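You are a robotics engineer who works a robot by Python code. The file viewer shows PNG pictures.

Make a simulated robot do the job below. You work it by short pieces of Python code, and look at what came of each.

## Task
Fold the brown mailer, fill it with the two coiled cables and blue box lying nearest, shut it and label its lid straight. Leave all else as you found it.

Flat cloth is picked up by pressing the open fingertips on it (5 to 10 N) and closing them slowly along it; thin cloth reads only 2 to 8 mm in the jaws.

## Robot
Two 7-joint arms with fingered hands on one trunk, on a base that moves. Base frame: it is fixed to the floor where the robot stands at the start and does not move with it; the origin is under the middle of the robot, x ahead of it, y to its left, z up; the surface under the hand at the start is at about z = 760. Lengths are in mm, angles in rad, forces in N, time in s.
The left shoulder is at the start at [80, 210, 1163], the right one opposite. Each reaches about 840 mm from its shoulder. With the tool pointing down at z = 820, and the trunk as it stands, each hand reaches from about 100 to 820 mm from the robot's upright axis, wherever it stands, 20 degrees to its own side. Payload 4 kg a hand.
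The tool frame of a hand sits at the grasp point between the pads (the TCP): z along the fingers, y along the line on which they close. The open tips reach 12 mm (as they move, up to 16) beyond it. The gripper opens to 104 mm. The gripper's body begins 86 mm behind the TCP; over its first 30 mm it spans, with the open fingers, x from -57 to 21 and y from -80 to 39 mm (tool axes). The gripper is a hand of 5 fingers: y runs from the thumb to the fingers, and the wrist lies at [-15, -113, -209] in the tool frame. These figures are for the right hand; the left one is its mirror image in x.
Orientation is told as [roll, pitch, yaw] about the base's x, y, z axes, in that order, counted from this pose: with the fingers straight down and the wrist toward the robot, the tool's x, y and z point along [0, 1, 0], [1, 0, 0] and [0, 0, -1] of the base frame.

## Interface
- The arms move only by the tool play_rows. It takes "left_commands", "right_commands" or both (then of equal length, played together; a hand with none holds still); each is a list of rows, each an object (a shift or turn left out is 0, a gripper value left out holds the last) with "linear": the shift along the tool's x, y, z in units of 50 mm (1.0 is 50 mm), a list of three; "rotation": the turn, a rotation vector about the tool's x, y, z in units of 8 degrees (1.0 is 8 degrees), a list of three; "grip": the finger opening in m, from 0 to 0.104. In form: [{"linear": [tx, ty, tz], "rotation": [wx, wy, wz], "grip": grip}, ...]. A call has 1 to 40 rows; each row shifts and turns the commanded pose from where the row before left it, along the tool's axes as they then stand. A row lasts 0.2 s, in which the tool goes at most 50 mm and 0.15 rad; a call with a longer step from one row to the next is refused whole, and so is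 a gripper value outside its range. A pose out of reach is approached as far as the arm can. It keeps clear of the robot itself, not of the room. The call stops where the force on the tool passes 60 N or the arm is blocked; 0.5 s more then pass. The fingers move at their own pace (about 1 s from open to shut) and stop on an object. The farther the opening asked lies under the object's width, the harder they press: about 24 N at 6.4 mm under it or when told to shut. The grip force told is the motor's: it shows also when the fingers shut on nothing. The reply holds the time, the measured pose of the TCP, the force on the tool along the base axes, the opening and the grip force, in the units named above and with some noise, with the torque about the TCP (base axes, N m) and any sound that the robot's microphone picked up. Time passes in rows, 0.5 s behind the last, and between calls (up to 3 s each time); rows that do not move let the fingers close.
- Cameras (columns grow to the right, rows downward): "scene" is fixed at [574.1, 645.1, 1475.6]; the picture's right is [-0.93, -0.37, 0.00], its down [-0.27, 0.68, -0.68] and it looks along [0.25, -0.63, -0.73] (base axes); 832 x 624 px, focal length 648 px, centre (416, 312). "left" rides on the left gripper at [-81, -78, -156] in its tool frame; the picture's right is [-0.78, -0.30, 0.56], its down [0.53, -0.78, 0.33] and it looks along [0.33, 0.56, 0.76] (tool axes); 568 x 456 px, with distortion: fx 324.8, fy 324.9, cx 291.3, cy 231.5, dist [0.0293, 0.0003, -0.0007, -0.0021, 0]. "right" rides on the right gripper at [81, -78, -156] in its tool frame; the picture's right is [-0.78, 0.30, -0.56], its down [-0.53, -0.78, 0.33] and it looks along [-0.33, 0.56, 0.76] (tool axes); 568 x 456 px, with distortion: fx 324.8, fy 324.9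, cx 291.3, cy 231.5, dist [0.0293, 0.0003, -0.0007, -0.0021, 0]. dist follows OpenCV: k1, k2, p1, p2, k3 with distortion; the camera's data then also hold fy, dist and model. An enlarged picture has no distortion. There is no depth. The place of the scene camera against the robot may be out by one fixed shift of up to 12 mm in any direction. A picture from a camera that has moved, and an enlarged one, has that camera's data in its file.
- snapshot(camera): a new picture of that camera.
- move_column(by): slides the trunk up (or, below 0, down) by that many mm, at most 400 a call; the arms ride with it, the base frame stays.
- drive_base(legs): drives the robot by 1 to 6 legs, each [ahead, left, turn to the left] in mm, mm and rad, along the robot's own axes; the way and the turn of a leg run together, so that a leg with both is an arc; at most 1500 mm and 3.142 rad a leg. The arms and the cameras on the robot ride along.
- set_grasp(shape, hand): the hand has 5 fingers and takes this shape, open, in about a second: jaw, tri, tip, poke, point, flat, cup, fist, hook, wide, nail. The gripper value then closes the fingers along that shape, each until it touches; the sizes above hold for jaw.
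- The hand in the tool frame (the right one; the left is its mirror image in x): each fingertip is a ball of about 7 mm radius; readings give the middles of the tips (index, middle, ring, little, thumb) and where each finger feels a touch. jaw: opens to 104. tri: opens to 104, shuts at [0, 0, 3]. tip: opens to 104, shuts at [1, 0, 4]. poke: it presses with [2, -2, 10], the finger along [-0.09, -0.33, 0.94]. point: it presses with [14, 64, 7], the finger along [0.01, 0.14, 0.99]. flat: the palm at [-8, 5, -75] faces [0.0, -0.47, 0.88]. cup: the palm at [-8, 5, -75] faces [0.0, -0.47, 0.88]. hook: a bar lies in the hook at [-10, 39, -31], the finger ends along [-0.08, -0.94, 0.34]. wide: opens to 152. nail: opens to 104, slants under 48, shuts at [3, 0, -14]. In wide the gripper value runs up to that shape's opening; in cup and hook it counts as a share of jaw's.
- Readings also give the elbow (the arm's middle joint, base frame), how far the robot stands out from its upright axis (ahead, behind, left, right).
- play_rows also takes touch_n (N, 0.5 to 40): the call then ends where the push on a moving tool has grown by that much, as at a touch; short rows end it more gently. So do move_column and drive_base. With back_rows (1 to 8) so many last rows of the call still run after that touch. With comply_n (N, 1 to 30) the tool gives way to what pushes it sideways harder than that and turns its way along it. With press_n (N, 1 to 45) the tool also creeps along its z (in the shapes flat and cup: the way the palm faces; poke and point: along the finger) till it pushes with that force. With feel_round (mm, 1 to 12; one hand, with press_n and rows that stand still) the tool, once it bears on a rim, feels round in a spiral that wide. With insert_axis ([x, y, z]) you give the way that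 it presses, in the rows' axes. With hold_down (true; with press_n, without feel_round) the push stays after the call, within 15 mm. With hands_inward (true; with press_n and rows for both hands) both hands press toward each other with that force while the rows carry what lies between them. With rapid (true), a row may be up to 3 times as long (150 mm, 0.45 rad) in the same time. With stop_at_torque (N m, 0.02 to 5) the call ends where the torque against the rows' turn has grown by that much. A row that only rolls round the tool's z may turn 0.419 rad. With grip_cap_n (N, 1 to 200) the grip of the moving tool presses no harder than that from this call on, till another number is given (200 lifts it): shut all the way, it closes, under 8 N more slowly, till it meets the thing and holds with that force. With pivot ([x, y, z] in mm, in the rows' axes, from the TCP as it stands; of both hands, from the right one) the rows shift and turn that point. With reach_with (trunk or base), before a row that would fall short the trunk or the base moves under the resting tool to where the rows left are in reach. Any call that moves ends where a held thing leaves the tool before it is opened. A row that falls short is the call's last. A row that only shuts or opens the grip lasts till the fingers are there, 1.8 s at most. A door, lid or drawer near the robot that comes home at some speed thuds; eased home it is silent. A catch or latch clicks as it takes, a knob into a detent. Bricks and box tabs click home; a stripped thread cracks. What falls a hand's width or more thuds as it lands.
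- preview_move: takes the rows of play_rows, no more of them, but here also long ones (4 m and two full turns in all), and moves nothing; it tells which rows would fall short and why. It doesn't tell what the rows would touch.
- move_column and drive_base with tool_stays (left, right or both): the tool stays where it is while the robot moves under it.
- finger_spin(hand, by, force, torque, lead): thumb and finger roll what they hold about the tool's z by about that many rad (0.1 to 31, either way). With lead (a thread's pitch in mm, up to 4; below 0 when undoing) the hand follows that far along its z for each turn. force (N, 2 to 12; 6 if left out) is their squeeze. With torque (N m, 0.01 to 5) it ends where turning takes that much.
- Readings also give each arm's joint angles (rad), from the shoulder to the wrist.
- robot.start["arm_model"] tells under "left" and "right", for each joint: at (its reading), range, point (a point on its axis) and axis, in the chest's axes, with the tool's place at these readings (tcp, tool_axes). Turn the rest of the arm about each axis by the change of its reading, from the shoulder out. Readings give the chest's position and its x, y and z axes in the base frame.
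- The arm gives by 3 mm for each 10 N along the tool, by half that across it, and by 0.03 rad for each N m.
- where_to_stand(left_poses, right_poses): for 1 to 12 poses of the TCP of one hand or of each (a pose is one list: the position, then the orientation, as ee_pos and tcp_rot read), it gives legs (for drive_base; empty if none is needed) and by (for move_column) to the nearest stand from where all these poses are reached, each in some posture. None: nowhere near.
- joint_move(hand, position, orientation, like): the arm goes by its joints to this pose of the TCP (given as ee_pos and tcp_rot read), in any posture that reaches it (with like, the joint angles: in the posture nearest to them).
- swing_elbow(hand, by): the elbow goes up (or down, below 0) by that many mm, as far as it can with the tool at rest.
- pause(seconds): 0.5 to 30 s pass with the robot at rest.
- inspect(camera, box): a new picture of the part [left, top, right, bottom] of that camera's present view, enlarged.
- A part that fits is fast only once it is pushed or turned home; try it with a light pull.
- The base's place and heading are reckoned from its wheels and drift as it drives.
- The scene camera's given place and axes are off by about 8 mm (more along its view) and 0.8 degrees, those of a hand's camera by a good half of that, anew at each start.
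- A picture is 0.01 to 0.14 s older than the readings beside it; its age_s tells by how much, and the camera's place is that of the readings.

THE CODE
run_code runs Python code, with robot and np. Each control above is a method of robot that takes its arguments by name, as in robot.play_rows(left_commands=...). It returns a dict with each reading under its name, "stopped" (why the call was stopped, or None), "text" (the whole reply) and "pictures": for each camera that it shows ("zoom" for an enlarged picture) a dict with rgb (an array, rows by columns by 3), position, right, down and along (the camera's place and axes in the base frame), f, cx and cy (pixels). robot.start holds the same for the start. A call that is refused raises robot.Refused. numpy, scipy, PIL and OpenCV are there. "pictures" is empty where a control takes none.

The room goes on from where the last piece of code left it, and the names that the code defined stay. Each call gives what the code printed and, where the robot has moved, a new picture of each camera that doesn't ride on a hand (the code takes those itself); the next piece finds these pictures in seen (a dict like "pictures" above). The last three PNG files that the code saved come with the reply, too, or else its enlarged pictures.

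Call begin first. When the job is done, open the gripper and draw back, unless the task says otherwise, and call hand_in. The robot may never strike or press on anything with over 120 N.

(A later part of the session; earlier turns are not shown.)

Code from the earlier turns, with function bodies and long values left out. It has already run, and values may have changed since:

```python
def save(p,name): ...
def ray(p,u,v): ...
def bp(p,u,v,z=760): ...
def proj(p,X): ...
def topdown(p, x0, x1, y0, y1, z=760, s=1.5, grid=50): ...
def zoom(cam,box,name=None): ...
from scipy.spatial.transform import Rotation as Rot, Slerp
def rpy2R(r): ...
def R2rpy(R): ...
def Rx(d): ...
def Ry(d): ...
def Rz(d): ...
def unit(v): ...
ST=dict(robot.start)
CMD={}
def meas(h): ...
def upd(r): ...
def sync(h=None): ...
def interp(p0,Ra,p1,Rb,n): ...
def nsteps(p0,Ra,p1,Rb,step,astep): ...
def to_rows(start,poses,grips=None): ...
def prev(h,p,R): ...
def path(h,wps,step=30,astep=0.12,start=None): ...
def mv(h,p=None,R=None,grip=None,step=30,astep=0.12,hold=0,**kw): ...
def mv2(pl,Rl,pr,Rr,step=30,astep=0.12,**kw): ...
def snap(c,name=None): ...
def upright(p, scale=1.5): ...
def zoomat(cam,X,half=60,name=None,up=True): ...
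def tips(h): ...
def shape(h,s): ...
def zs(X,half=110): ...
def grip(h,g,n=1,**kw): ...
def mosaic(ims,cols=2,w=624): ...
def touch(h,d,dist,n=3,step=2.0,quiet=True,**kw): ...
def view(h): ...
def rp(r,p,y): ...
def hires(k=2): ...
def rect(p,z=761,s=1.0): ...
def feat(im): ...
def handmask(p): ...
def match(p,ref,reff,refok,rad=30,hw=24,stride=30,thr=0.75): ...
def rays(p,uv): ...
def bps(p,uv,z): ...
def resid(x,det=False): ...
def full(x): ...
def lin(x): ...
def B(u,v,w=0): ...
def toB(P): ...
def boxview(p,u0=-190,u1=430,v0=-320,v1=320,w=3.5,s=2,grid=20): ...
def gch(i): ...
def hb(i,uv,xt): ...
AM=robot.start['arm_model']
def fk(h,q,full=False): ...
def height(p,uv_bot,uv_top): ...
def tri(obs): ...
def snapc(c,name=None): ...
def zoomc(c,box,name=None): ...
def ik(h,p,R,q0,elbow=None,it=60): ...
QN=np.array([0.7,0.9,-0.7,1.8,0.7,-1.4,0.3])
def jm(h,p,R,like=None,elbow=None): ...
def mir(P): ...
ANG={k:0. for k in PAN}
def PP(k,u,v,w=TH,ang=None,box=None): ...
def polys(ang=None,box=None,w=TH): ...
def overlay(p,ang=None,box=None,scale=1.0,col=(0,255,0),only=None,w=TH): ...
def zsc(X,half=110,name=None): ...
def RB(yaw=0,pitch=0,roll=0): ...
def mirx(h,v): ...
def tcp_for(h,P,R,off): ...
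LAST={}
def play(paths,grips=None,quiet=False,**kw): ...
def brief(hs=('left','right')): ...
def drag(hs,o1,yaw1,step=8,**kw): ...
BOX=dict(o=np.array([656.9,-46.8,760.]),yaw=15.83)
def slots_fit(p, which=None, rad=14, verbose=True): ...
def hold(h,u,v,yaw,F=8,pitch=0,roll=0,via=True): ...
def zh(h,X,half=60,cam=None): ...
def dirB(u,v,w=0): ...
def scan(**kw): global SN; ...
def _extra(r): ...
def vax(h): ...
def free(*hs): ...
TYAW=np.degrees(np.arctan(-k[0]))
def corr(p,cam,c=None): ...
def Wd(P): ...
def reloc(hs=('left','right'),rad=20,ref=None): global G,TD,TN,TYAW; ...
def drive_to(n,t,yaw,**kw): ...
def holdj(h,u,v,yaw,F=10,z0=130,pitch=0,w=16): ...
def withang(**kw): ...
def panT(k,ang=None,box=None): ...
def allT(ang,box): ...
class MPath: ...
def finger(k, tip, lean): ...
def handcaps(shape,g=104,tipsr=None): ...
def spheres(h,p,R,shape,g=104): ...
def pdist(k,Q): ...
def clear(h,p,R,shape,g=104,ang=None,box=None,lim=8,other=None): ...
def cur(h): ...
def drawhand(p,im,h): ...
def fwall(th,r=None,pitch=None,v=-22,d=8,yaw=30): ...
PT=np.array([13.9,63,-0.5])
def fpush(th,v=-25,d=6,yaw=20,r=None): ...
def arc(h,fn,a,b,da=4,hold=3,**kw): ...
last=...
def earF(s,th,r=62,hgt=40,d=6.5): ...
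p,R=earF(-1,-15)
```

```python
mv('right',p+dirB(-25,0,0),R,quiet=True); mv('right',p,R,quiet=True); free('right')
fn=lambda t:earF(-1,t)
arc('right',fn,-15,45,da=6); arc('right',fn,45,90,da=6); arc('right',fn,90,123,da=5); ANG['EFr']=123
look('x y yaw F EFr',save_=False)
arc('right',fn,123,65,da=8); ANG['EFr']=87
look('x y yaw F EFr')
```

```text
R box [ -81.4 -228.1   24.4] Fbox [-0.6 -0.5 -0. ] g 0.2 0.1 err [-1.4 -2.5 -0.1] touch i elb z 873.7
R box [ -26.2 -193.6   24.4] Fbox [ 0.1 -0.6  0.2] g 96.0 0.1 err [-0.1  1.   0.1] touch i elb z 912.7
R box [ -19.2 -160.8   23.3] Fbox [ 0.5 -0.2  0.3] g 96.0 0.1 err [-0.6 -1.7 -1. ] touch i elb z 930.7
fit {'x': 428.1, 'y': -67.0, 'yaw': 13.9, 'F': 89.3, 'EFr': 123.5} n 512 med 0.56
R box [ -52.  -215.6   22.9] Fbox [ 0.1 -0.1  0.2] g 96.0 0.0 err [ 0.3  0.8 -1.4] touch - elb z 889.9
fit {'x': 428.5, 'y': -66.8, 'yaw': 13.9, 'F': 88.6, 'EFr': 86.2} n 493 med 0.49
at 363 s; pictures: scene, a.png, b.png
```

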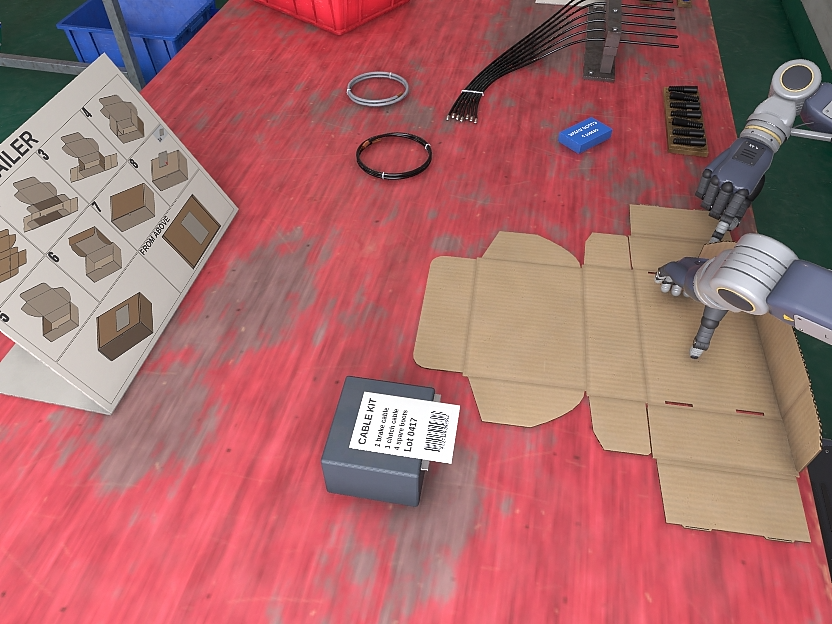

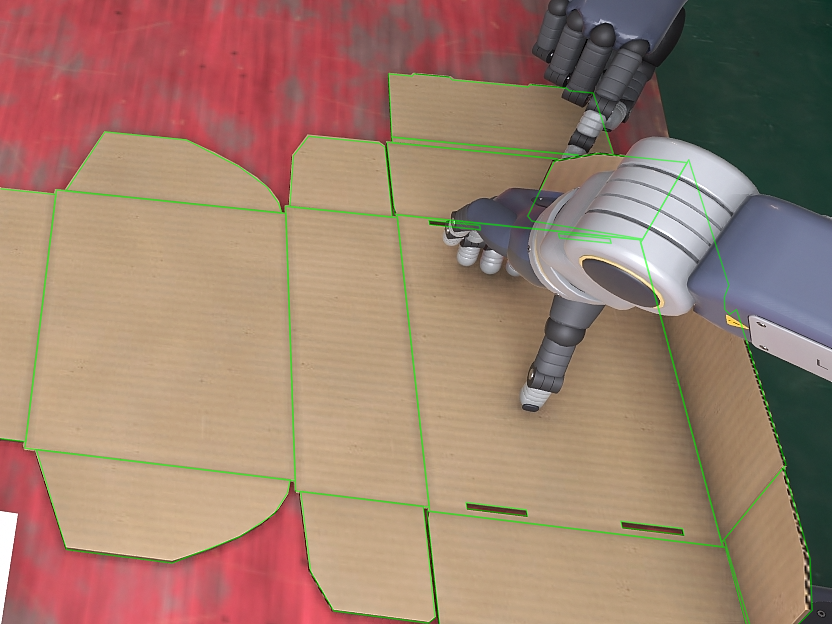

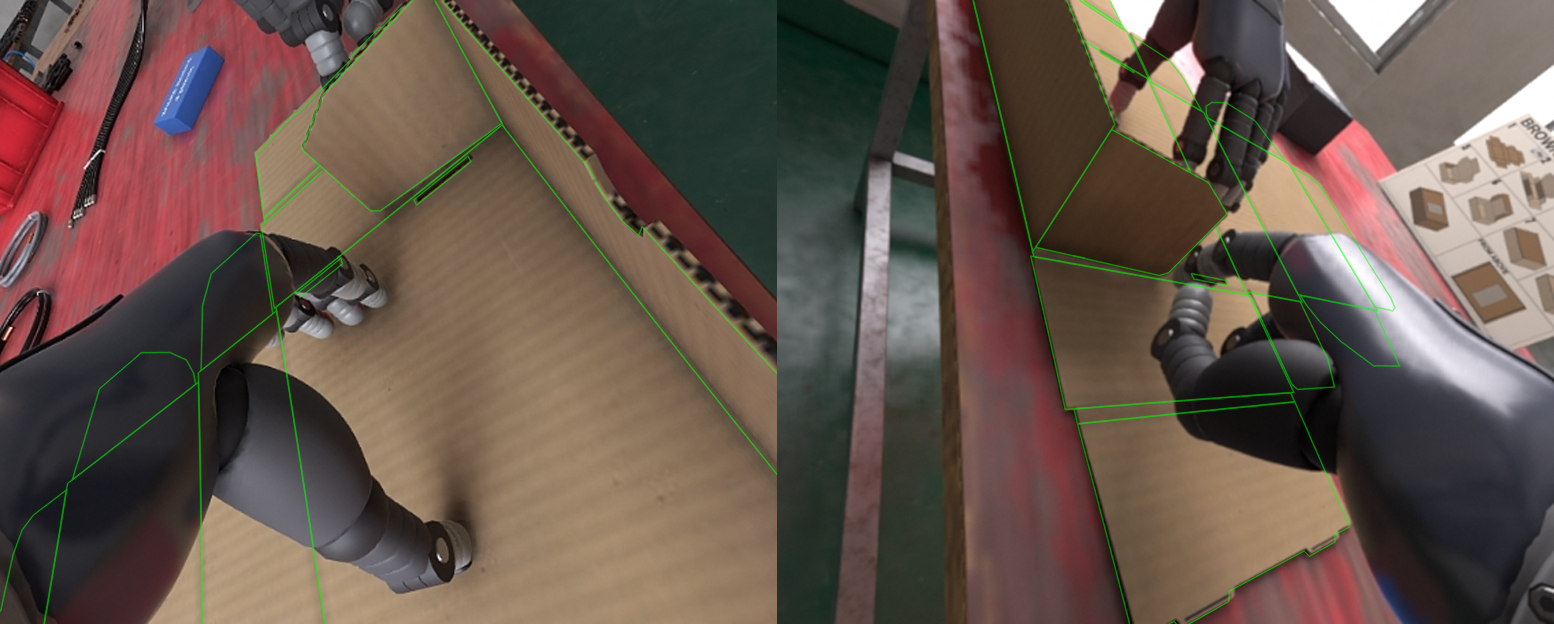

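```python
def chk(h,poses,shape_=None,g=None,lim=5,ang=None,ignore=(),other=True):
    o='left' if h=='right' else 'right'; worst={}
    for i,(p,R) in enumerate(poses):
        for k,v in clear(h,p,R,shape_ or ST[h+'_shape'],ST[h+'_grip_width'] if g is None else g,ang,lim=lim,other=cur(o) if other is True else other or None).items():
            if any(s in k for s in ignore) or ('OTHER' in k and v>12): continue
            if k not in worst or v<worst[k][0]: worst[k]=(v,i)
    return dict(sorted(worst.items(),key=lambda a:a[1][0])[:8])
class Clash(Exception): pass
def go(h,wps,step=30,astep=0.13,lim=3,ignore=(),quiet=True,skip=1,hold=0,**kw):
    P=path(h,wps,step,astep); Pc=path(h,wps,12,0.08); w=chk(h,Pc[skip:],lim=lim,ignore=ignore)
    if w: raise Clash(f'{h} of {len(Pc)}: {w}')
    for i in range(0,len(P),40):
        t=robot.preview_move(**{h+'_commands':to_rows(CMD[h],P[:40])})['text']
        if not t.startswith('every row is in reach'): raise Clash(t)
        break
    r=play({h:P+[P[-1]]*hold},quiet=quiet,**kw)
    e=np.linalg.norm(meas(h)[0]-CMD[h][0])
    if e>4: print('  !',h,'off by',(meas(h)[0]-CMD[h][0]).round(1))
    return r
def up(h,dz=40,d=(0,0)):
    mv(h,CMD[h][0]+dirB(d[0],d[1],dz),step=15,quiet=True); free(h)
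def holdj(h,u,v,yaw,F=14,z0=130,pitch=0,w=16):
    R=RB(yaw,pitch)
    if z0: go(h,[(B(u,v,z0),R)])
    go(h,[(B(u,v,w+8),R)],hold=1,ignore=('D-floor','D-S','D-table','D-I','D-P')); free(h)
    touch(h,[0,0,-1],18,n=2,step=1.5)
    play({h:[CMD[h]]*9},press_n=F,hold_down=True,insert_axis=vax(h))
up('right',60,(0,-40)); up('left',100)
go('left',[(B(-100,290,130),RB(-30))]); shape('left','point'); shape('right','jaw')
go('right',[(B(12,-200,120),RB(90))])
holdj('right',15,15,90,F=10,z0=120)
p,R=earF(1,-15)
go('left',[(p+dirB(-25,20,30),R),(p,R)]); free('left')
fn=lambda t:earF(1,t)
print(chk('left',[fn(t) for t in range(0,130,20)],ignore=('-EFl',)))
arc('left',fn,-15,90,da=6); arc('left',fn,90,125,da=5,hold=4)
arc('left',fn,125,60,da=8); ANG['EFl']=87
look('x y yaw F EFr EFl')
```

```text
STOP: stopped in row 9 (right hand): the force on the tool changed by as much as was asked; the 
R box [15.2 17.5 12.6] Fbox [-1.1 -1.8  8.4] g 99.0 0.0 err [0. 0. 0.] touch mt elb z 941.8
{}
L box [-28.7 193.8  23.6] Fbox [0.2 0.5 0.2] g 0.0 0.1 err [-2.  -1.4 -0.7] touch i elb z 1149.2
L box [-20.7 155.7  25.4] Fbox [-0.   0.5 -0.2] g 95.9 0.1 err [-1.1 -1.9  1.1] touch i elb z 1136.0
L box [-60.5 218.9  24.2] Fbox [ 0.1 -0.  -0.3] g 95.9 0.0 err [-1.5 -0.9 -0.2] touch - elb z 1147.5
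fit {'x': 428.5, 'y': -67.4, 'yaw': 14.0, 'F': 88.8, 'EFr': 86.4, 'EFl': 84.0} n 552 med 0.51
at 400 s; pictures: scene, a.png, b.png
```

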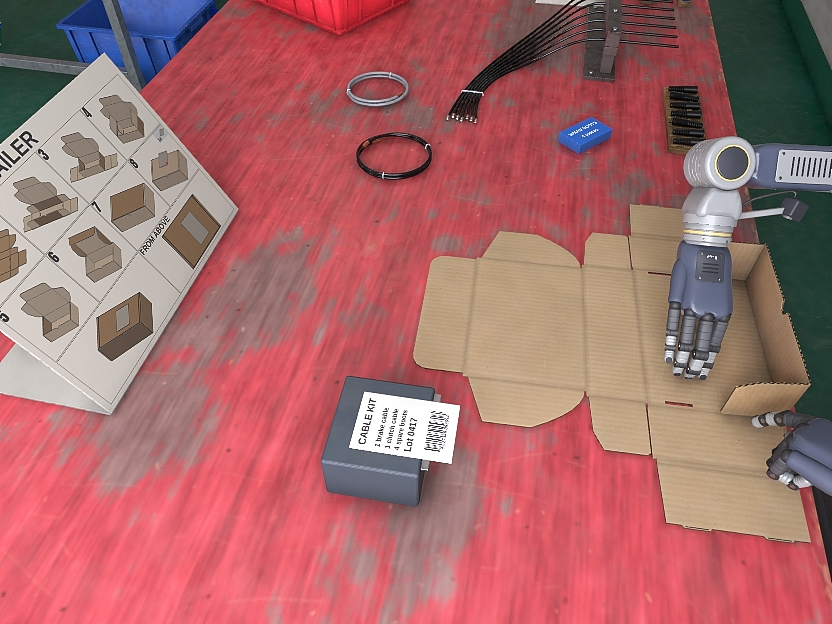

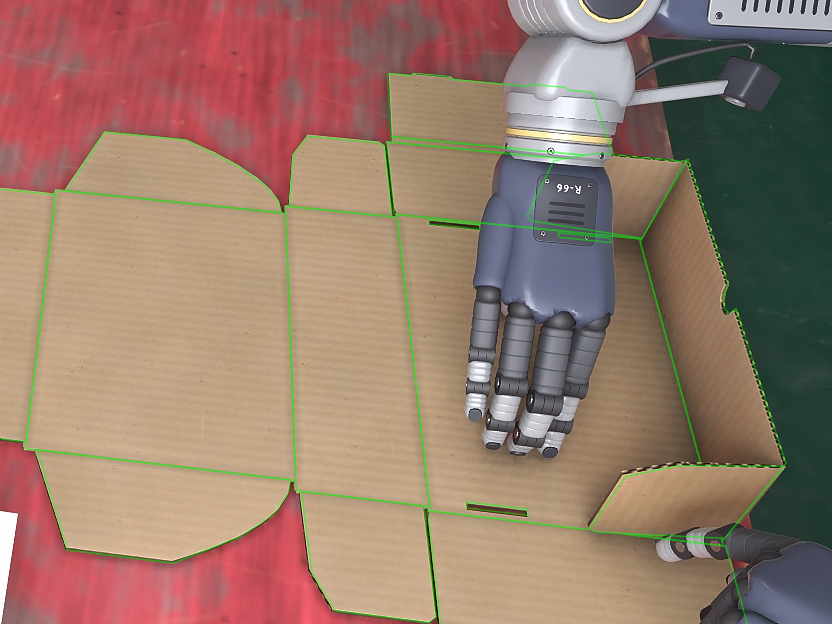

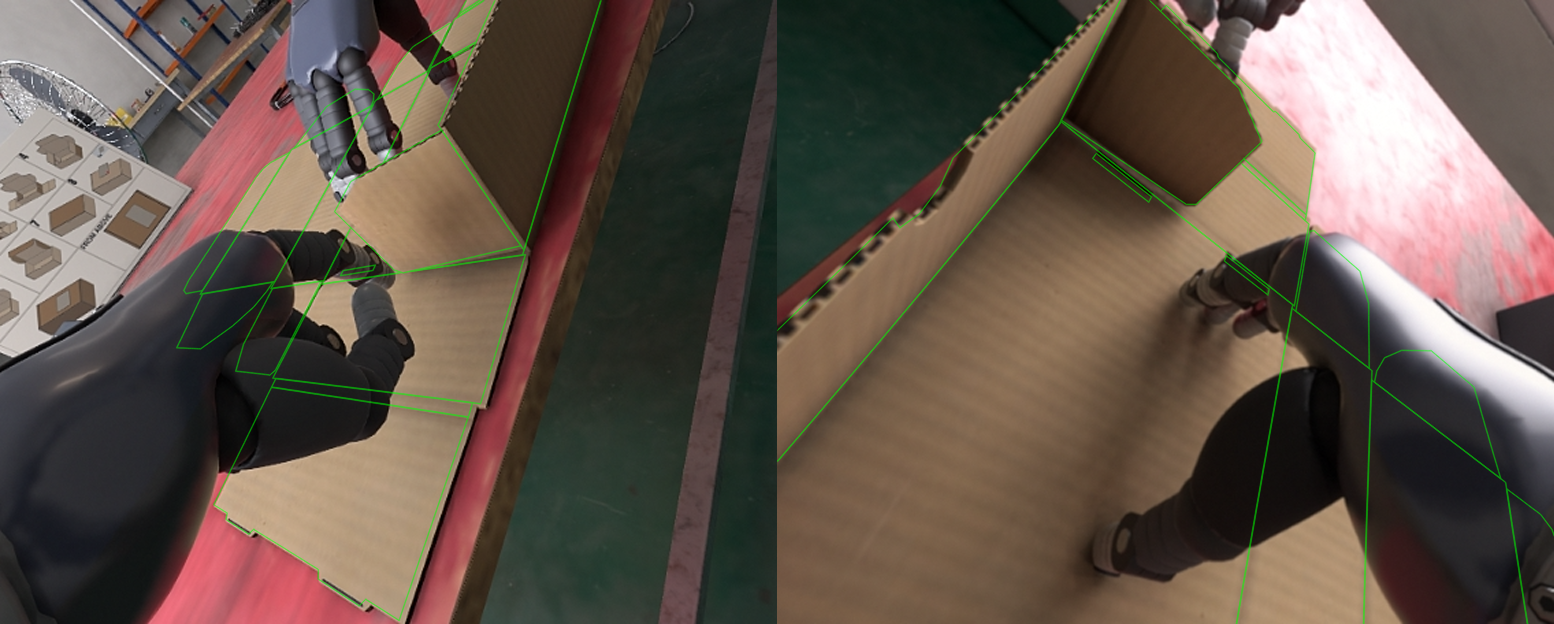

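```python
up('left',90,(-10,30)); up('right',110)
go('right',[(B(-60,-280,150),RB(30))]); go('left',[(B(-60,260,150),RB(-30))])
drive_to(-10,-141,np.degrees(ST['robot x, y, heading'][2]))
reloc(ref=corr(hires(2),'scene'))
look('x y yaw F EFr EFl')
def kang(th):
    m=min(th,36)/36
    return withang(K=th,lid=m*np.interp(th,[36,90,128],[23,21,19]),Dr=m*np.interp(th,[36,90,128],[20,16,14]))
def kpush(th,u=268,v=-162,d=7,ang=None):
    R=RB(np.interp(th,[0,25,60],[65,75,95]),np.interp(th,[0,30,128],[-38,-45,-45]))
    return tcp_for('right',PP('Dr',u,v,-d,ang or kang(th)),R,PT),R
for th in [8,15,30,45,60,75,90,110,128]:
    p,R=kpush(th); q,e=ik('right',p,R,QN)
    print(th,toB(p+R@PT).round(0),clear('right',p,R,'point',0,kang(th),lim=6),round(e,1),toB(fk('right',q,True)[2][3]).round(0))
```

```text
None [15.7, -137.4, 0.185] [567.0, 270.0, 471.0, 416.0]
left 84 [-0.76  0.63  0.  ]
right 147 [-0.37 -0.26  0.  ]
shift [-0.6   0.2  -0.01] at [719.72 -72.83] med res 0.87
fit {'x': 428.2, 'y': -67.4, 'yaw': 14.0, 'F': 89.0, 'EFr': 87.8, 'EFl': 84.5} n 481 med 0.46
8 [ 266. -163.   32.] {'iM-Dr': -10, 'iD-Dr': -6, 'tD-Dr': 3, 'iP-Dr': 4} 63.3 [-123. -278.  236.]
15 [ 257. -163.   64.] {'iM-Dr': -9, 'iD-Dr': -5, 'tD-Dr': 4, 'iP-Dr': 5} 57.4 [-118. -283.  245.]
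30 [ 217. -163.  124.] {'iM-Dr': -3, 'iD-Dr': -1} 40.2 [-113. -293.  260.]
45 [ 173. -162.  158.] {'iD-Dr': -1, 'iM-Dr': 1} 28.6 [-108. -299.  273.]
60 [ 131. -162.  175.] {'iD-Dr': -1, 'iM-Dr': 4} 22.1 [-105. -300.  280.]
75 [  87. -163.  182.] {'iD-Dr': -1, 'iM-Dr': 5} 0.0 [-141. -335.  255.]
90 [  42. -163.  178.] {'iD-Dr': -1, 'iM-Dr': 5} 0.0 [-193. -341.  207.]
110 [ -14. -163.  155.] {'iD-Dr': -1, 'iM-Dr': 6} 0.0 [-249. -343.  174.]
128 [ -55. -163.  119.] {'iD-Dr': -1, 'iM-Dr': 6} 0.0 [-288. -339.  158.]
at 416 s; pictures: scene, a.png, b.png
```

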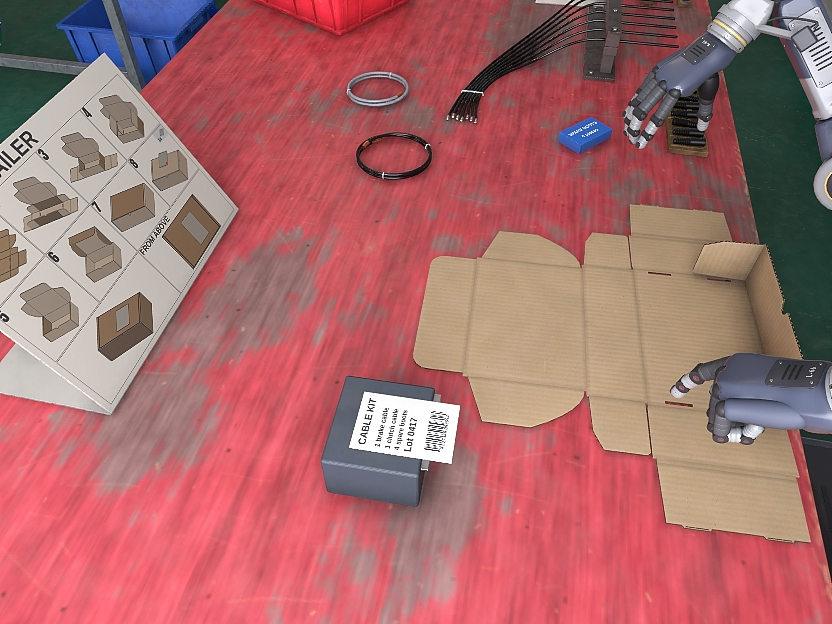

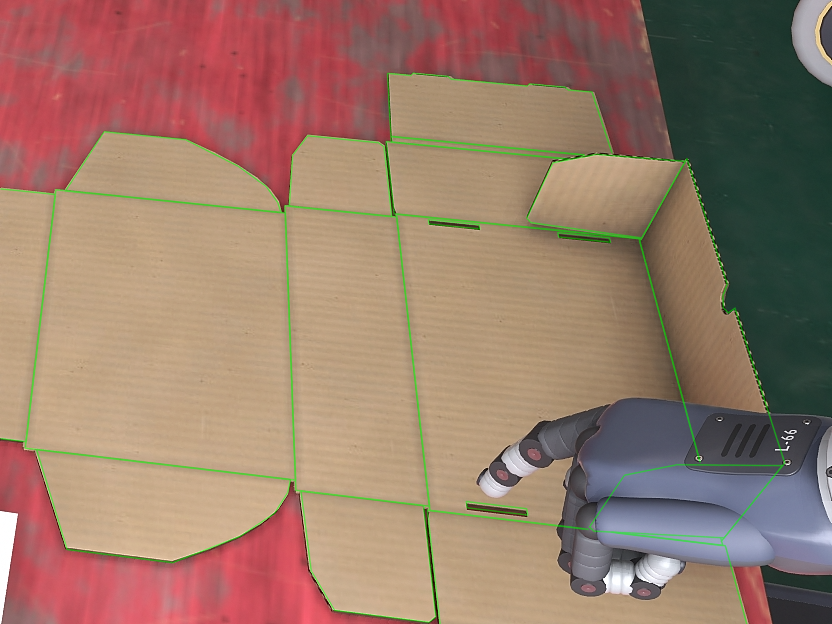

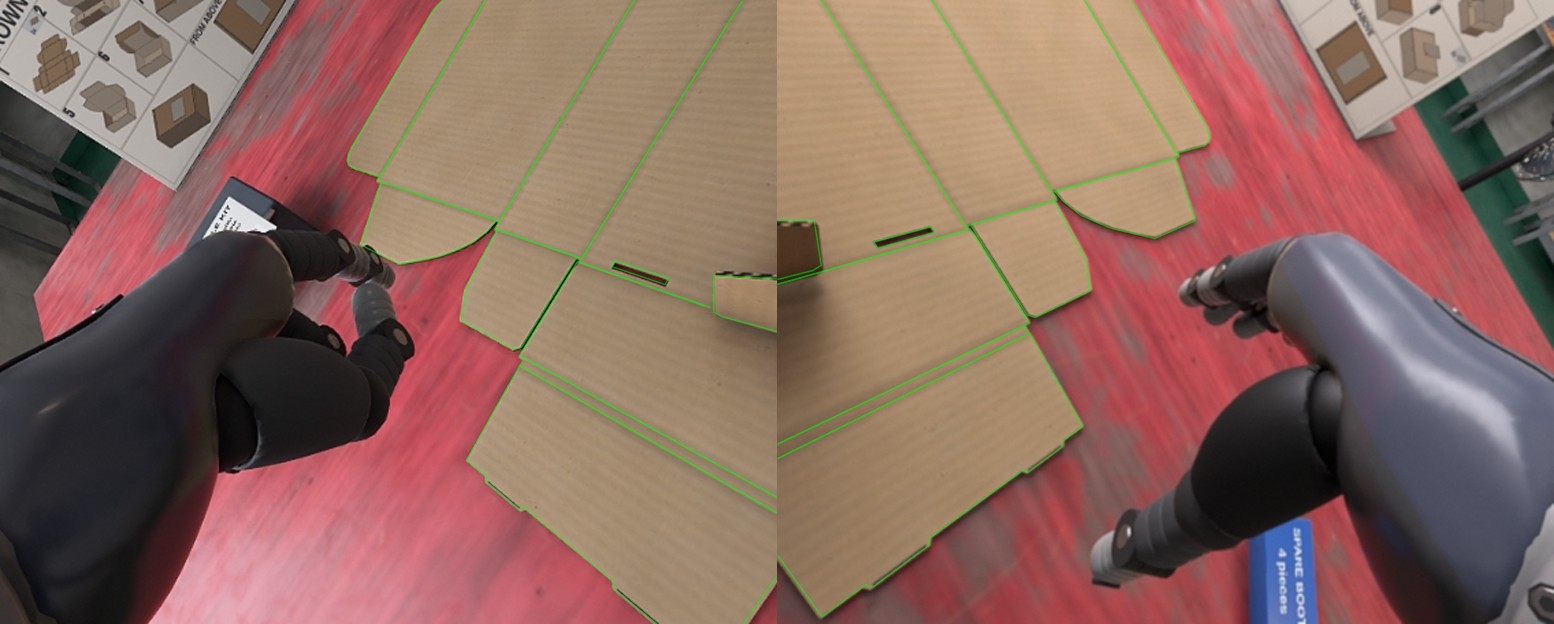

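```python
def kang(th):
    m=min(th,36)/36
    return withang(K=th,lid=m*np.interp(th,[36,90,128],[20,19,17]),Dr=m*np.interp(th,[36,90,128],[22,18,16]))
def kpush(th,u=243,v=-163,d=7,ang=None):
    R=RB(np.interp(th,[0,25,60,90],[52,60,80,95]),np.interp(th,[0,30,128],[-40,-47,-45]))
    return tcp_for('right',PP('Dr',u,v,-d,ang or kang(th)),R,PT),R
for th in [4,8,15,30,45,60,75,90,110,128]:
    p,R=kpush(th); q,e=ik('right',p,R,QN); w=fk('right',q,True)[2]
    print(th,toB(p+R@PT).round(0),clear('right',p,R,'point',0,kang(th),lim=6),round(e,1),toB(w[3]).round(0),np.linalg.norm(w[5]-w[1]).round())
shape('right','point'); shape('left','jaw'); grip('left',40,quiet=True)
Rp=RB(0,-8); pp=B(-83.5,35,58)
print(clear('left',pp,Rp,'jaw',40),clear('left',pp,Rp,'jaw',4)); print(prev('left',pp+[0,0,140],RB(0,-12)))
Rw=RB(52,-40); pw=tcp_for('right',B(243-45*.62,-163-45*.79,40),Rw,PT); print(prev('right',pw,Rw))
```

```text
4 [ 243. -163.    9.] {'mM-table': -16, 'mD-table': -14, 'rM-table': -13, 'rD-table': -11, 'iM-Dr': -10, 'drum-table': -10, 'lM-table': -9, 'lD-table': -8, 'wrist-table': -8, 'iD-Dr': -6, 'tB-table': -6, 'tP-table': -3, 'tD-table': 0, 'mP-table': 2, 'iD-table': 2, 'cam-Ir': 4, 'rP-table': 4, 'iP-Dr': 5, 'iM-table': 5, 'lP-table': 6} 14.4 [-144. -276.  210.] 598.0
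8 [ 241. -164.   26.] {'iM-Dr': -10, 'iD-Dr': -6, 'mM-table': -1, 'drum-table': 1, 'mD-table': 1, 'rM-table': 2, 'rD-table': 4, 'iP-Dr': 5, 'wrist-table': 6, 'lM-table': 6} 12.0 [-141. -279.  215.] 598.0
15 [ 234. -164.   53.] {'iM-Dr': -10, 'iD-Dr': -6, 'iP-Dr': 4} 6.1 [-137. -285.  222.] 598.0
30 [ 202. -163.  104.] {'iM-Dr': -6, 'iD-Dr': -3} 0.0 [-153. -291.  209.] 589.0
45 [ 165. -163.  134.] {'iM-Dr': -3, 'iD-Dr': -1} 0.0 [-162. -308.  210.] 580.0
60 [ 130. -163.  151.] {'iD-Dr': -1, 'iM-Dr': 0} 0.0 [-158. -311.  216.] 579.0
75 [  91. -163.  158.] {'iD-Dr': -1, 'iM-Dr': 3} 0.0 [-164. -312.  211.] 573.0
90 [  51. -163.  155.] {'iD-Dr': -1, 'iM-Dr': 5} 0.0 [-178. -337.  216.] 569.0
110 [   3. -164.  136.] {'iD-Dr': -1} 0.0 [-230. -339.  181.] 538.0
128 [ -34. -164.  106.] {'iD-Dr': -1} 0.0 [-264. -337.  164.] 526.0
{} {'lD-F': -3, 'tD-F': -3, 'rD-F': 1, 'iD-F': 1, 'mD-F': 1, 'iM-F': 3, 'mM-F': 3, 'rM-F': 3, 'lM-F': 6, 'tP-F': 7}
left hand would fall short: row 1 (row 1: joint 5, 7 at its end (1 is at the shoulder); short by 175.0 mm and 0.367 rad; another posture of the arm reaches the last pose; with reach_with the robot looks for a place from which the rows are in reach)
left fingertips at the last pose, as now bent (base frame): [[367.0, -54.0, 961.0], [363.0, -38.0, 961.0], [359.0, -21.0, 965.0], [355.0, -7.0, 977.0], [314.0, -61.0, 951.0]]
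every row is in reach
right fingertips at the last pose, as now bent (base frame): [[684.0, -206.0, 799.0], [669.0, -299.0, 798.0], [681.0, -310.0, 800.0], [691.0, -317.0, 803.0], [664.0, -243.0, 799.0]]
at 420 s; pictures: scene
```

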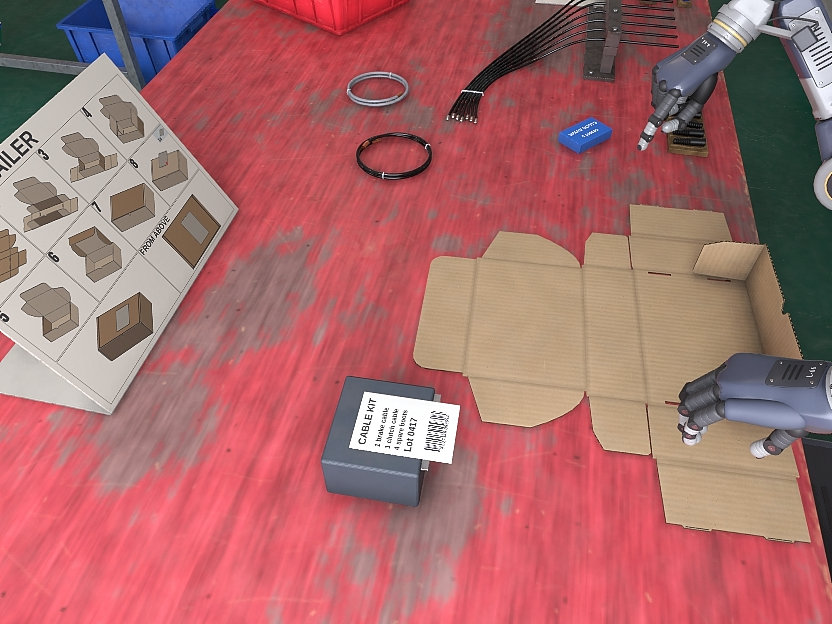

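```python
def margin(h,q):
    rg=np.array(AM[h]['range']); return np.minimum(q-rg[:,0],rg[:,1]-q).min()
def postures(h,poses,verbose=True):
    C=np.array(ST['chest axes']).T; c0=np.array(ST['chest position']); sg=1 if h=='left' else -1; out=[]
    for e in [(100,210,-300),(60,380,-240),(60,480,-120),(150,500,0),(200,400,120),(-100,400,-180)]:
        el=c0+C@np.array([e[0],sg*e[1],e[2]])
        for seed in (QN,np.array([0.7,0.9,-0.7,1.8,-1.5,1.0,2.0]),np.array([0.7,0.5,-1.0,1.8,-0.5,-1.0,0.])):
            q,err=ik(h,*poses[0],seed,elbow=el,it=40); q0=q.copy(); m=margin(h,q); ez=1e9
            if err>2 or any(np.abs(q0-o[1]).max()<0.15 for o in out): continue
            for p,R in poses:
                q,e2=ik(h,p,R,q,it=15); err=max(err,e2); m=min(m,margin(h,q)); ez=min(ez,fk(h,q,True)[2][3][2])
            out.append((m-err*.1,q0,err,((fk(h,q0,True)[2][3]-c0)@C).round(),ez))
    out.sort(key=lambda a:-a[0])
    if verbose:
        for o in out[:6]: print(round(o[0],2),o[1],round(o[2],1),o[3],round(o[4]))
    return out
print(ST['left_joint angles'],ST['right_joint angles'])
po=postures('left',[(pp+[0,0,70],Rp),(pp,Rp),(pp+[0,0,70],RB(0,-10)),(pp+dirB(21,0,140),RB(0,-12))])
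FT=np.array([-10.2,103.6,-16.6])
def RH(yaw,pitch,spin,axis):
    R=RB(yaw,pitch); return R@Rot.from_rotvec(unit(axis)*np.radians(spin)).as_matrix()
def kpush1(th,u=250,v=-160,d=7,ang=None):
    R=RH(np.interp(th,[5,25,65],[50,58,75]),np.interp(th,[5,30,65],[-22,-30,-32]),np.interp(th,[10,65],[0,55]),[0,.72,.69])
    return tcp_for('right',PP('Dr',u,v,-d,ang or kang(th)),R,FT),R
for th in [4,8,15,30,45,65]:
    p,R=kpush1(th); q,e=ik('right',p,R,QN); w=fk('right',q,True)[2]
    print(th,toB(p+R@FT).round(0),clear('right',p,R,'flat',0,kang(th),lim=6),round(e,1),toB(w[3]).round(0),np.linalg.norm(w[5]-w[1]).round())
```

```text
[1.215, 0.742, -1.098, 1.955, -2.217, 1.529, 2.99] [0.216, 0.581, 0.3, 1.751, 0.426, -1.944, -0.85]
0.03 [-0.13  0.11 -0.93  2.22 -0.63 -1.84  0.81] 0.0 [ 102.  223. -299.] 867
0.02 [ 0.22  0.25 -1.34  2.22 -0.52 -1.92  0.94] 0.1 [ 141.  244. -291.] 875
0.01 [-0.78  0.07 -0.24  2.22 -0.68 -1.8   0.76] 0.2 [  83.  212. -300.] 866
4 [ 250. -160.   10.] {'iM-Dr': -10, 'mM-Dr': -10, 'iD-Dr': -9, 'mD-Dr': -9, 'rD-table': -2, 'lD-table': -1, 'iD-table': 0, 'rD-Dr': 2, 'rM-Dr': 2, 'mD-table': 3, 'lM-table': 4, 'rM-table': 4, 'tP-EKr': 6, 'iM-table': 6} 0.0 [-203. -283.  165.] 557.0
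8 [ 248. -161.   27.] {'mM-Dr': -10, 'iD-Dr': -9, 'mD-Dr': -9, 'iM-Dr': -8, 'rM-Dr': 3, 'rD-Dr': 4} 0.0 [-205. -294.  169.] 553.0
15 [ 241. -161.   55.] {'mM-Dr': -10, 'mD-Dr': -9, 'iD-Dr': -8, 'iM-Dr': -2} 0.0 [-205. -300.  172.] 549.0
30 [ 208. -161.  109.] {'mM-Dr': -8, 'mD-Dr': -6, 'iD-Dr': 3, 'iM-Dr': 6} 0.0 [-214. -300.  167.] 532.0
45 [ 169. -160.  140.] {'mM-Dr': -5, 'mD-Dr': -3} 0.0 [-225. -312.  166.] 516.0
65 [ 119. -160.  161.] {'iM-Dr': -2, 'mM-Dr': -1, 'mD-Dr': 0, 'iD-Dr': 0} 0.0 [-238. -325.  168.] 504.0
at 420 s; pictures: none, as the robot has not moved
```

```python
go('left',[(B(-120,230,190),RB(-40,-10))]); go('right',[(B(-80,-330,170),RB(20,-10))])
drive_to(-60,-170,TYAW+22)
reloc(ref=corr(hires(2),'scene'))
look('x y yaw F EFr EFl')
pp=B(-83.5,35,58); Rp=RB(0,-8)
po=postures('left',[(pp+[0,0,70],Rp),(pp,Rp),(pp+[0,0,70],RB(0,-10)),(pp+dirB(21,0,140),RB(0,-14))])
pr=postures('right',[kpush1(t) for t in (5,15,30,45,65)])
```

```text
Traceback (most recent call last):
  File "code47", line 2, in <module>
    go('left',[(B(-120,230,190),RB(-40,-10))]); go('right',[(B(-80,-330,170),RB(20,-10))])
    ~~^^^^^^^^^^^^^^^^^^^^^^^^^^^^^^^^^^^^^^^^
  File "code43", line 15, in go
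    if not t.startswith('every row is in reach'): raise Clash(t)
                                                  ^^^^^^^^^^^^^^
Clash: left hand would fall short: row 6 (row 6: the arm would meet the robot's body; short by 4.0 mm and 0.0 rad; the last pose is in reach with the trunk moved by 50.0 mm; with reach_with the robot looks for a place from which the rows are in reach)
left fingertips at the last pose, as now bent (base frame): [[278.0, 108.0, 952.0], [286.0, 123.0, 952.0], [294.0, 138.0, 956.0], [300.0, 152.0, 969.0], [233.0, 136.0, 944.0]]
at 420 s; pictures: scene
```

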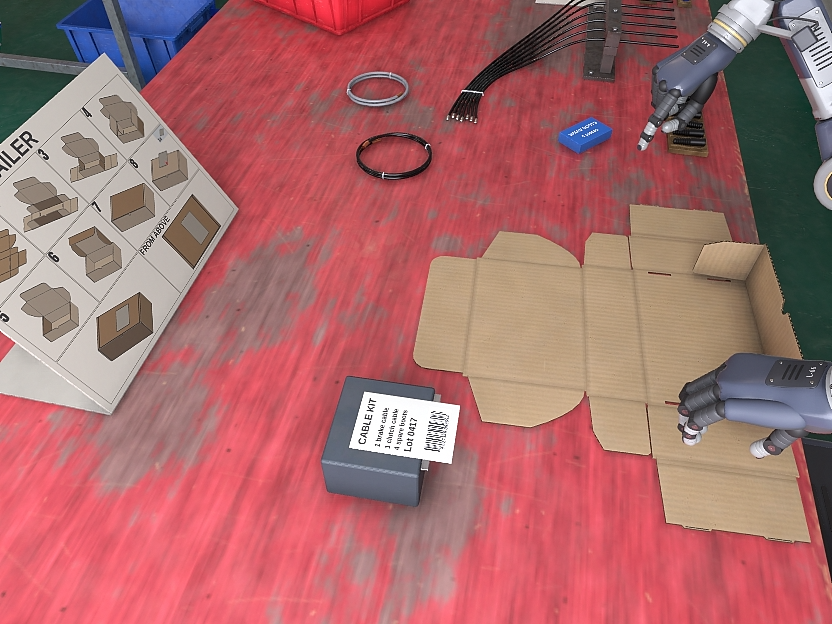

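```python
go('left',[(B(-30,280,240),RB(-30))]); go('right',[(B(-60,-300,180),RB(20,-10))])
drive_to(-60,-170,TYAW+22)
def elb(h,e):
    sg=1 if h=='left' else -1; return np.array(ST['chest position'])+np.array(ST['chest axes']).T@np.array([e[0],sg*e[1],e[2]])
def jm(h,p,R,like=None,e=(130,380,-230)):
    p=np.array(p,float)
    if like is None: like,er=ik(h,p,R,QN,elbow=elb(h,e))
    r=upd(robot.joint_move(hand=h,position=[float(a) for a in p],orientation=[float(a) for a in R2rpy(R)],like=[float(a) for a in like])); LAST.clear(); LAST.update(r)
    CMD[h]=(p,R)
    if r['stopped']: print('STOPPED',r['stopped']); sync(h)
    brief([h]); print('  q',ST[h+'_joint angles']); return r
jm('left',B(-40,250,240),RB(-25,-15))
reloc(ref=corr(hires(2),'scene'))
look('x y yaw F EFr EFl')
pp=B(-83.5,35,58); Rp=RB(0,-8)
po=postures('left',[(pp+[0,0,70],Rp),(pp,Rp),(pp+[0,0,70],RB(0,-10)),(pp+dirB(21,0,140),RB(0,-14))])
pr=postures('right',[kpush1(t) for t in (5,15,30,45,65)])
```

```text
Traceback (most recent call last):
  File "code48", line 2, in <module>
    go('left',[(B(-30,280,240),RB(-30))]); go('right',[(B(-60,-300,180),RB(20,-10))])
    ~~^^^^^^^^^^^^^^^^^^^^^^^^^^^^^^^^^^^
  File "code43", line 15, in go
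    if not t.startswith('every row is in reach'): raise Clash(t)
                                                  ^^^^^^^^^^^^^^
Clash: left hand would fall short: row 5 (row 5: joint 6, 7 at its end (1 is at the shoulder); short by 14.0 mm and 0.0 rad; another posture of the arm reaches the last pose; with reach_with the robot looks for a place from which the rows are in reach)
left fingertips at the last pose, as now bent (base frame): [[356.0, 182.0, 998.0], [361.0, 199.0, 998.0], [366.0, 215.0, 1002.0], [372.0, 229.0, 1014.0], [306.0, 203.0, 999.0]]
at 420 s; pictures: scene
```

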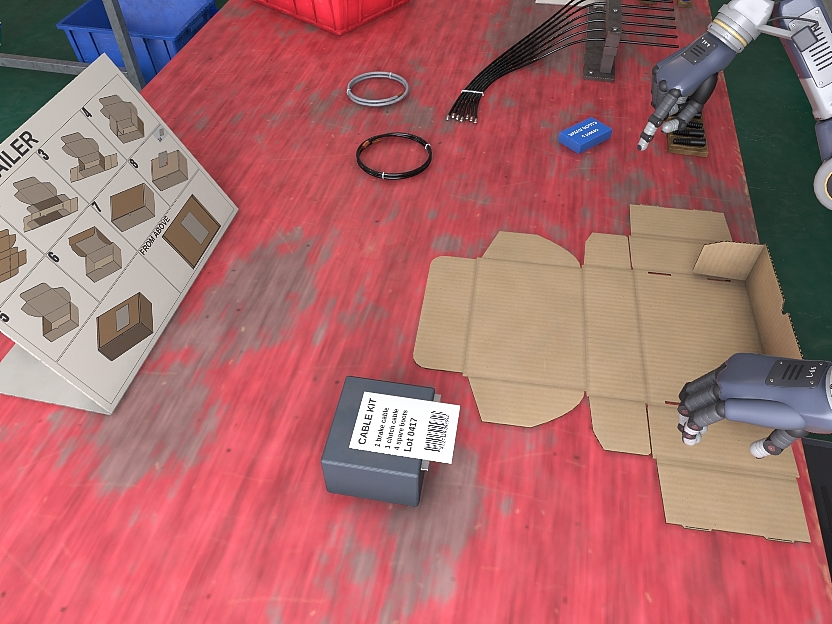

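```python
def column(by,**kw):
    r=upd(robot.move_column(by=by,**kw)); sync(); print(r['stopped'],ST['chest position']); return r
column(150)
drive_to(-60,-170,TYAW+22)
def elb(h,e):
    sg=1 if h=='left' else -1; return np.array(ST['chest position'])+np.array(ST['chest axes']).T@np.array([e[0],sg*e[1],e[2]])
def jm(h,p,R,like=None,e=(130,380,-230)):
    p=np.array(p,float)
    if like is None: like,er=ik(h,p,R,QN,elbow=elb(h,e))
    r=upd(robot.joint_move(hand=h,position=[float(a) for a in p],orientation=[float(a) for a in R2rpy(R)],like=[float(a) for a in like])); LAST.clear(); LAST.update(r)
    CMD[h]=(p,R)
    if r['stopped']: print('STOPPED',r['stopped']); sync(h)
    brief([h]); print('  q',ST[h+'_joint angles']); return r
brief()
jm('left',B(-60,250,320),RB(-15,-10))
column(-150)
reloc(ref=corr(hires(2),'scene'))
look('x y yaw F EFr EFl')
pp=B(-83.5,35,58); Rp=RB(0,-8)
po=postures('left',[(pp+[0,0,70],Rp),(pp,Rp),(pp+[0,0,70],RB(0,-10)),(pp+dirB(21,0,140),RB(0,-14))])
pr=postures('right',[kpush1(t) for t in (5,15,30,45,65)])
```

```text
None [18.6, -136.6, 1316.1]
None [-25.6, -174.2, 0.563] [541.0, 270.0, 472.0, 415.0]
L box [-118.8  387.5  299. ] Fbox [-0.3 -0.1  0.1] g 40.3 0.0 err [0. 0. 0.] touch - elb z 1087.3
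R box [  80.6 -117.6  300. ] Fbox [-0.1  0.   0.1] g 0.1 0.1 err [0. 0. 0.] touch - elb z 1055.3
L box [-59.7 251.1 319.8] Fbox [-0.   0.4 -0.5] g 40.3 0.1 err [ 0.   1.1 -0.2] touch - elb z 1108.0
  q [0.951, 0.813, -1.292, 2.063, 0.749, -1.293, 0.216]
None [-27.1, -178.6, 1166.2]
left 74 [0.32 1.23 0.  ]
right 74 [-0.95  3.47  0.  ]
shift [-0.39  1.71 -0.02] at [635.23  48.17] med res 1.09
fit {'x': 427.6, 'y': -65.9, 'yaw': 14.1, 'F': 88.8, 'EFr': 88.9, 'EFl': 85.3} n 618 med 0.52
0.4 [-0.07  1.7  -2.02  1.94  0.72 -1.31  1.98] 0.1 [374. 207.  49.] 1160
0.39 [-0.81  0.32 -0.17  1.94 -0.4  -1.59  0.52] 0.2 [ 132.  159. -291.] 867
0.34 [-1.04  0.31  0.09  1.94 -0.45 -1.57  0.46] 0.2 [ 114.  146. -291.] 867
0.26 [-0.65  0.33 -0.36  1.94 -0.37 -1.62  0.57] 0.1 [ 146.  168. -289.] 870
0.24 [-0.29  0.42 -0.81  1.94 -0.25 -1.66  0.72] 0.1 [ 187.  193. -279.] 873
0.22 [ 0.08  1.04 -1.56  1.94  0.28 -1.65  1.38] 0.2 [ 333.  251. -152.] 991
0.34 [ 1.16  0.74 -0.99  0.77 -1.42  1.    1.58] 0.1 [ 140. -394. -228.] 937
0.34 [ 1.15  0.73 -0.96  0.77  1.7  -1.01 -1.56] 0.1 [ 141. -392. -230.] 935
0.33 [ 1.24  0.95 -1.59  0.77 -0.8   0.8   1.46] 0.3 [ 138. -447. -174.] 992
0.33 [ 1.23  1.01 -1.72  0.77 -0.61  0.77  1.4 ] 0.5 [ 143. -457. -158.] 1008
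0.33 [ 1.22  0.85 -1.34  0.77 -1.09  0.88  1.54] 0.1 [ 135. -426. -201.] 965
0.32 [ 1.21  0.82 -1.26  0.77  1.97 -0.91 -1.59] 0.3 [ 135. -418. -208.] 957
at 433 s; pictures: scene, a.png, b.png
```

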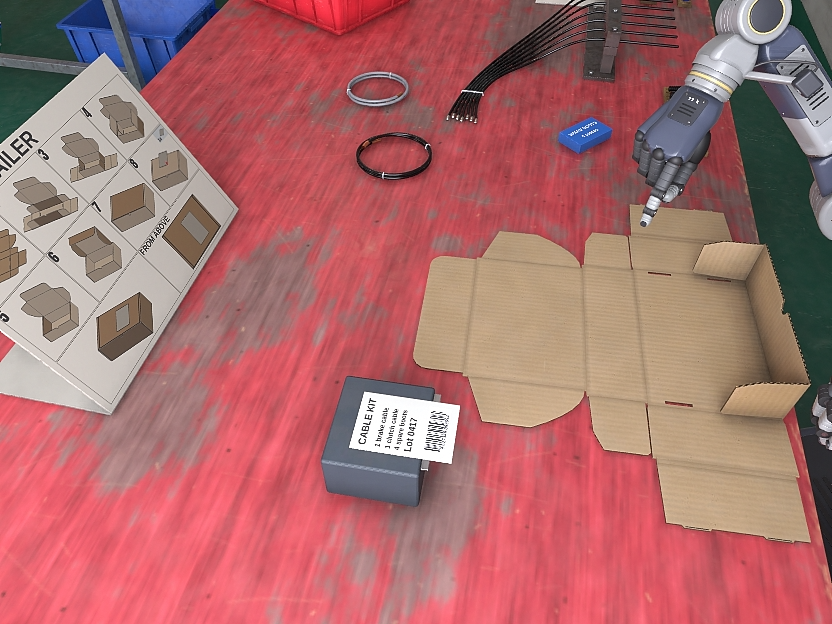

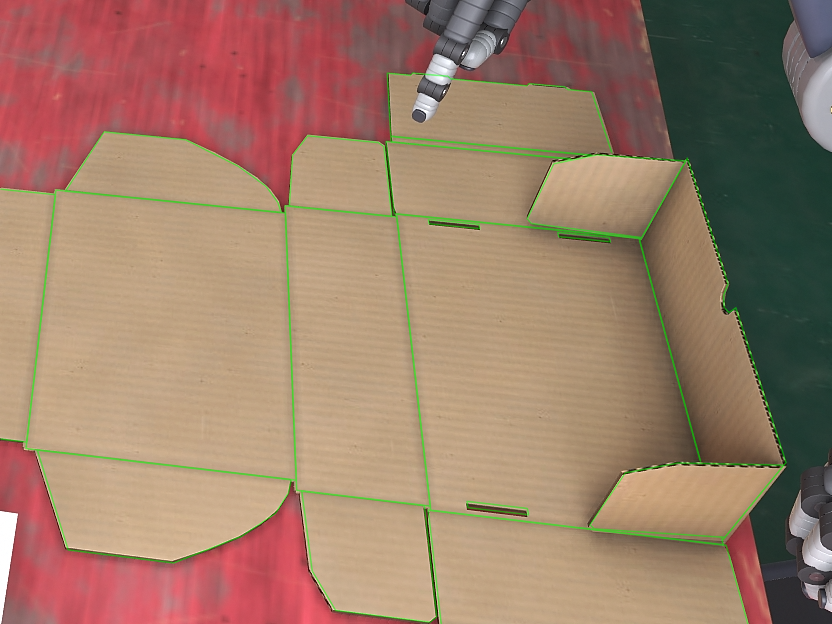

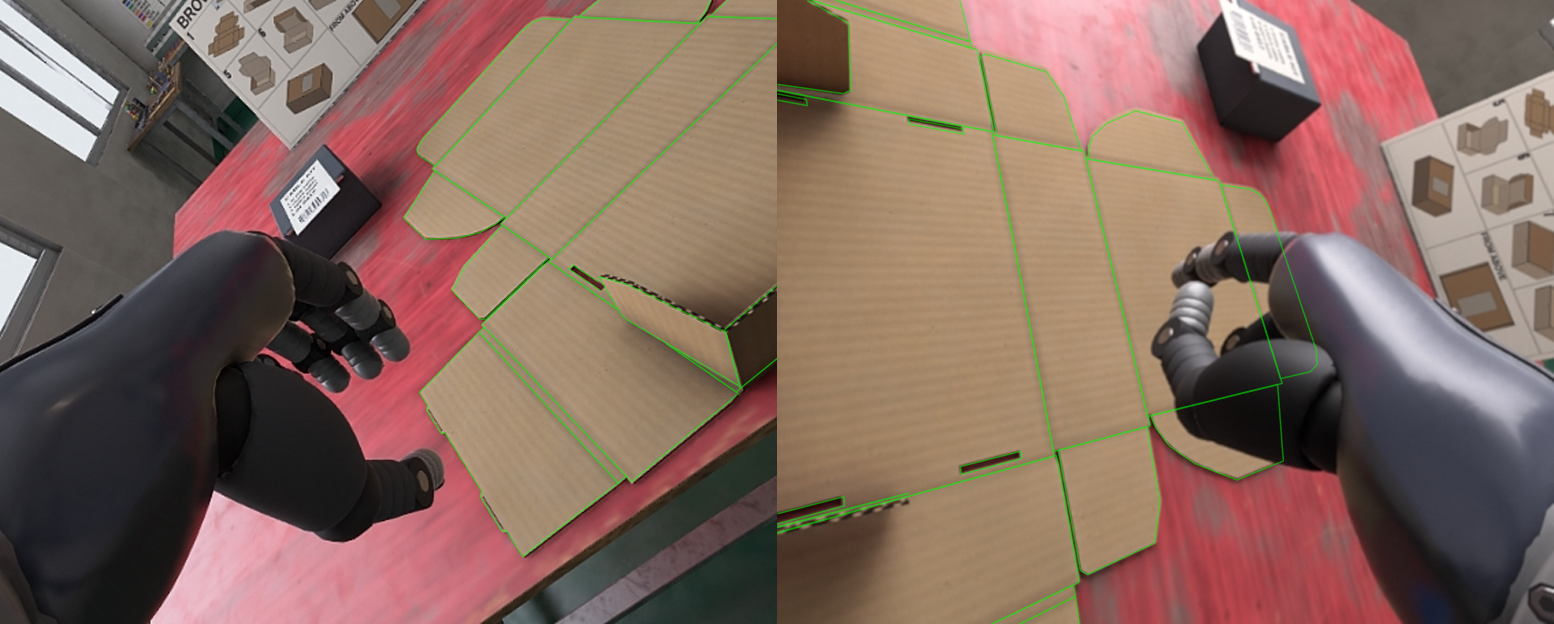

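```python
def lifted(al):
    b=dict(BOX); b['pitch']=al; b['o']=B(398*(1-np.cos(np.radians(al))),0,398*np.sin(np.radians(al))); return b
shape('right','flat')
for yaw in (60,66,72):
    R=RH(yaw,-20,0,[0,.72,.69]); p=tcp_for('right',B(258,-164,13),R,FT); q,e=ik('right',p,R,QN); w=fk('right',q,True)[2]
    print(yaw,np.linalg.norm(w[5]-w[1]).round(),[clear('right',p,R,'flat',0,box=lifted(a),lim=14) for a in (8,17)])
Rw=RH(68,-20,0,[0,.72,.69]); pin=tcp_for('right',B(258,-164,13),Rw,FT); pw=pin+dirB(-38*np.cos(np.radians(68)),-38*np.sin(np.radians(68)),3)
go('right',[(pw+[0,0,110],Rw),(pw+[0,0,15],Rw)]); free('right'); go('right',[(pw,Rw)],step=8,quiet=False); print(toB(tips('right')),ST['right_elbow'])
go('left',[(pp+dirB(0,0,90),Rp),(pp,Rp)],quiet=False); free('left')
print(ST['left_joint angles'])
look()
```

```text
60 585.0 [{'mM-Dr': -10, 'mD-Dr': -8, 'iM-Dr': -5, 'iD-Dr': -2, 'rD-Dr': 0, 'rD-table': 1, 'rM-Dr': 3, 'lD-table': 3, 'iD-table': 4, 'mD-table': 6, 'mP-Dr': 7, 'rM-table': 8, 'lM-table': 9, 'iM-table': 10, 'iP-Dr': 11, 'mM-table': 12, 'cam-Ir': 13, 'tP-EKr': 14}, {'cam-Ir': -6, 'rD-table': 1, 'lD-table': 3, 'iD-table': 4, 'mD-table': 6, 'rM-table': 8, 'lM-table': 9, 'iM-table': 10, 'mM-Dr': 11, 'mM-table': 12, 'mP-Dr': 13}]
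66 598.0 [{'mM-Dr': -10, 'mD-Dr': -8, 'iM-Dr': -4, 'iD-Dr': -2, 'rD-Dr': 0, 'rD-table': 1, 'rM-Dr': 3, 'lD-table': 3, 'iD-table': 4, 'mD-table': 6, 'rM-table': 8, 'mP-Dr': 9, 'lM-table': 9, 'iM-table': 10, 'mM-table': 12, 'iP-Dr': 13}, {'rD-table': 1, 'lD-table': 3, 'iD-table': 4, 'mD-table': 6, 'rM-table': 8, 'lM-table': 9, 'iM-table': 10, 'mM-Dr': 11, 'cam-Ir': 11, 'mM-table': 12, 'mP-Dr': 13}]
72 598.0 [{'mM-Dr': -10, 'mD-Dr': -8, 'iM-Dr': -4, 'iD-Dr': -2, 'rD-Dr': -1, 'rD-table': 1, 'rM-Dr': 2, 'lD-table': 3, 'iD-table': 4, 'mD-table': 6, 'rM-table': 8, 'lM-table': 9, 'iM-table': 10, 'mP-Dr': 11, 'mM-table': 12}, {'rD-table': 1, 'lD-table': 3, 'iD-table': 4, 'mD-table': 6, 'rM-table': 8, 'lM-table': 9, 'iM-table': 10, 'mM-Dr': 11, 'mM-table': 12, 'mP-Dr': 14}]
Traceback (most recent call last):
  File "code50", line 9, in <module>
    go('right',[(pw+[0,0,110],Rw),(pw+[0,0,15],Rw)]); free('right'); go('right',[(pw,Rw)],step=8,quiet=False); print(toB(tips('right')),ST['right_elbow'])
    ~~^^^^^^^^^^^^^^^^^^^^^^^^^^^^^^^^^^^^^^^^^^^^^^
  File "code43", line 15, in go
    if not t.startswith('every row is in reach'): raise Clash(t)
                                                  ^^^^^^^^^^^^^^
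Clash: right hand would fall short: row 11, 12 (row 11: joint 4 at its end (1 is at the shoulder); short by 9.0 mm and 0.0 rad; the last pose is in reach with the trunk moved by -50.0 mm; with reach_with the robot looks for a place from which the rows are in reach)
right fingertips at the last pose, as now bent (base frame): [[690.0, -207.0, 793.0], [714.0, -203.0, 784.0], [733.0, -216.0, 784.0], [752.0, -243.0, 790.0], [654.0, -247.0, 803.0]]
at 434 s; pictures: scene
```

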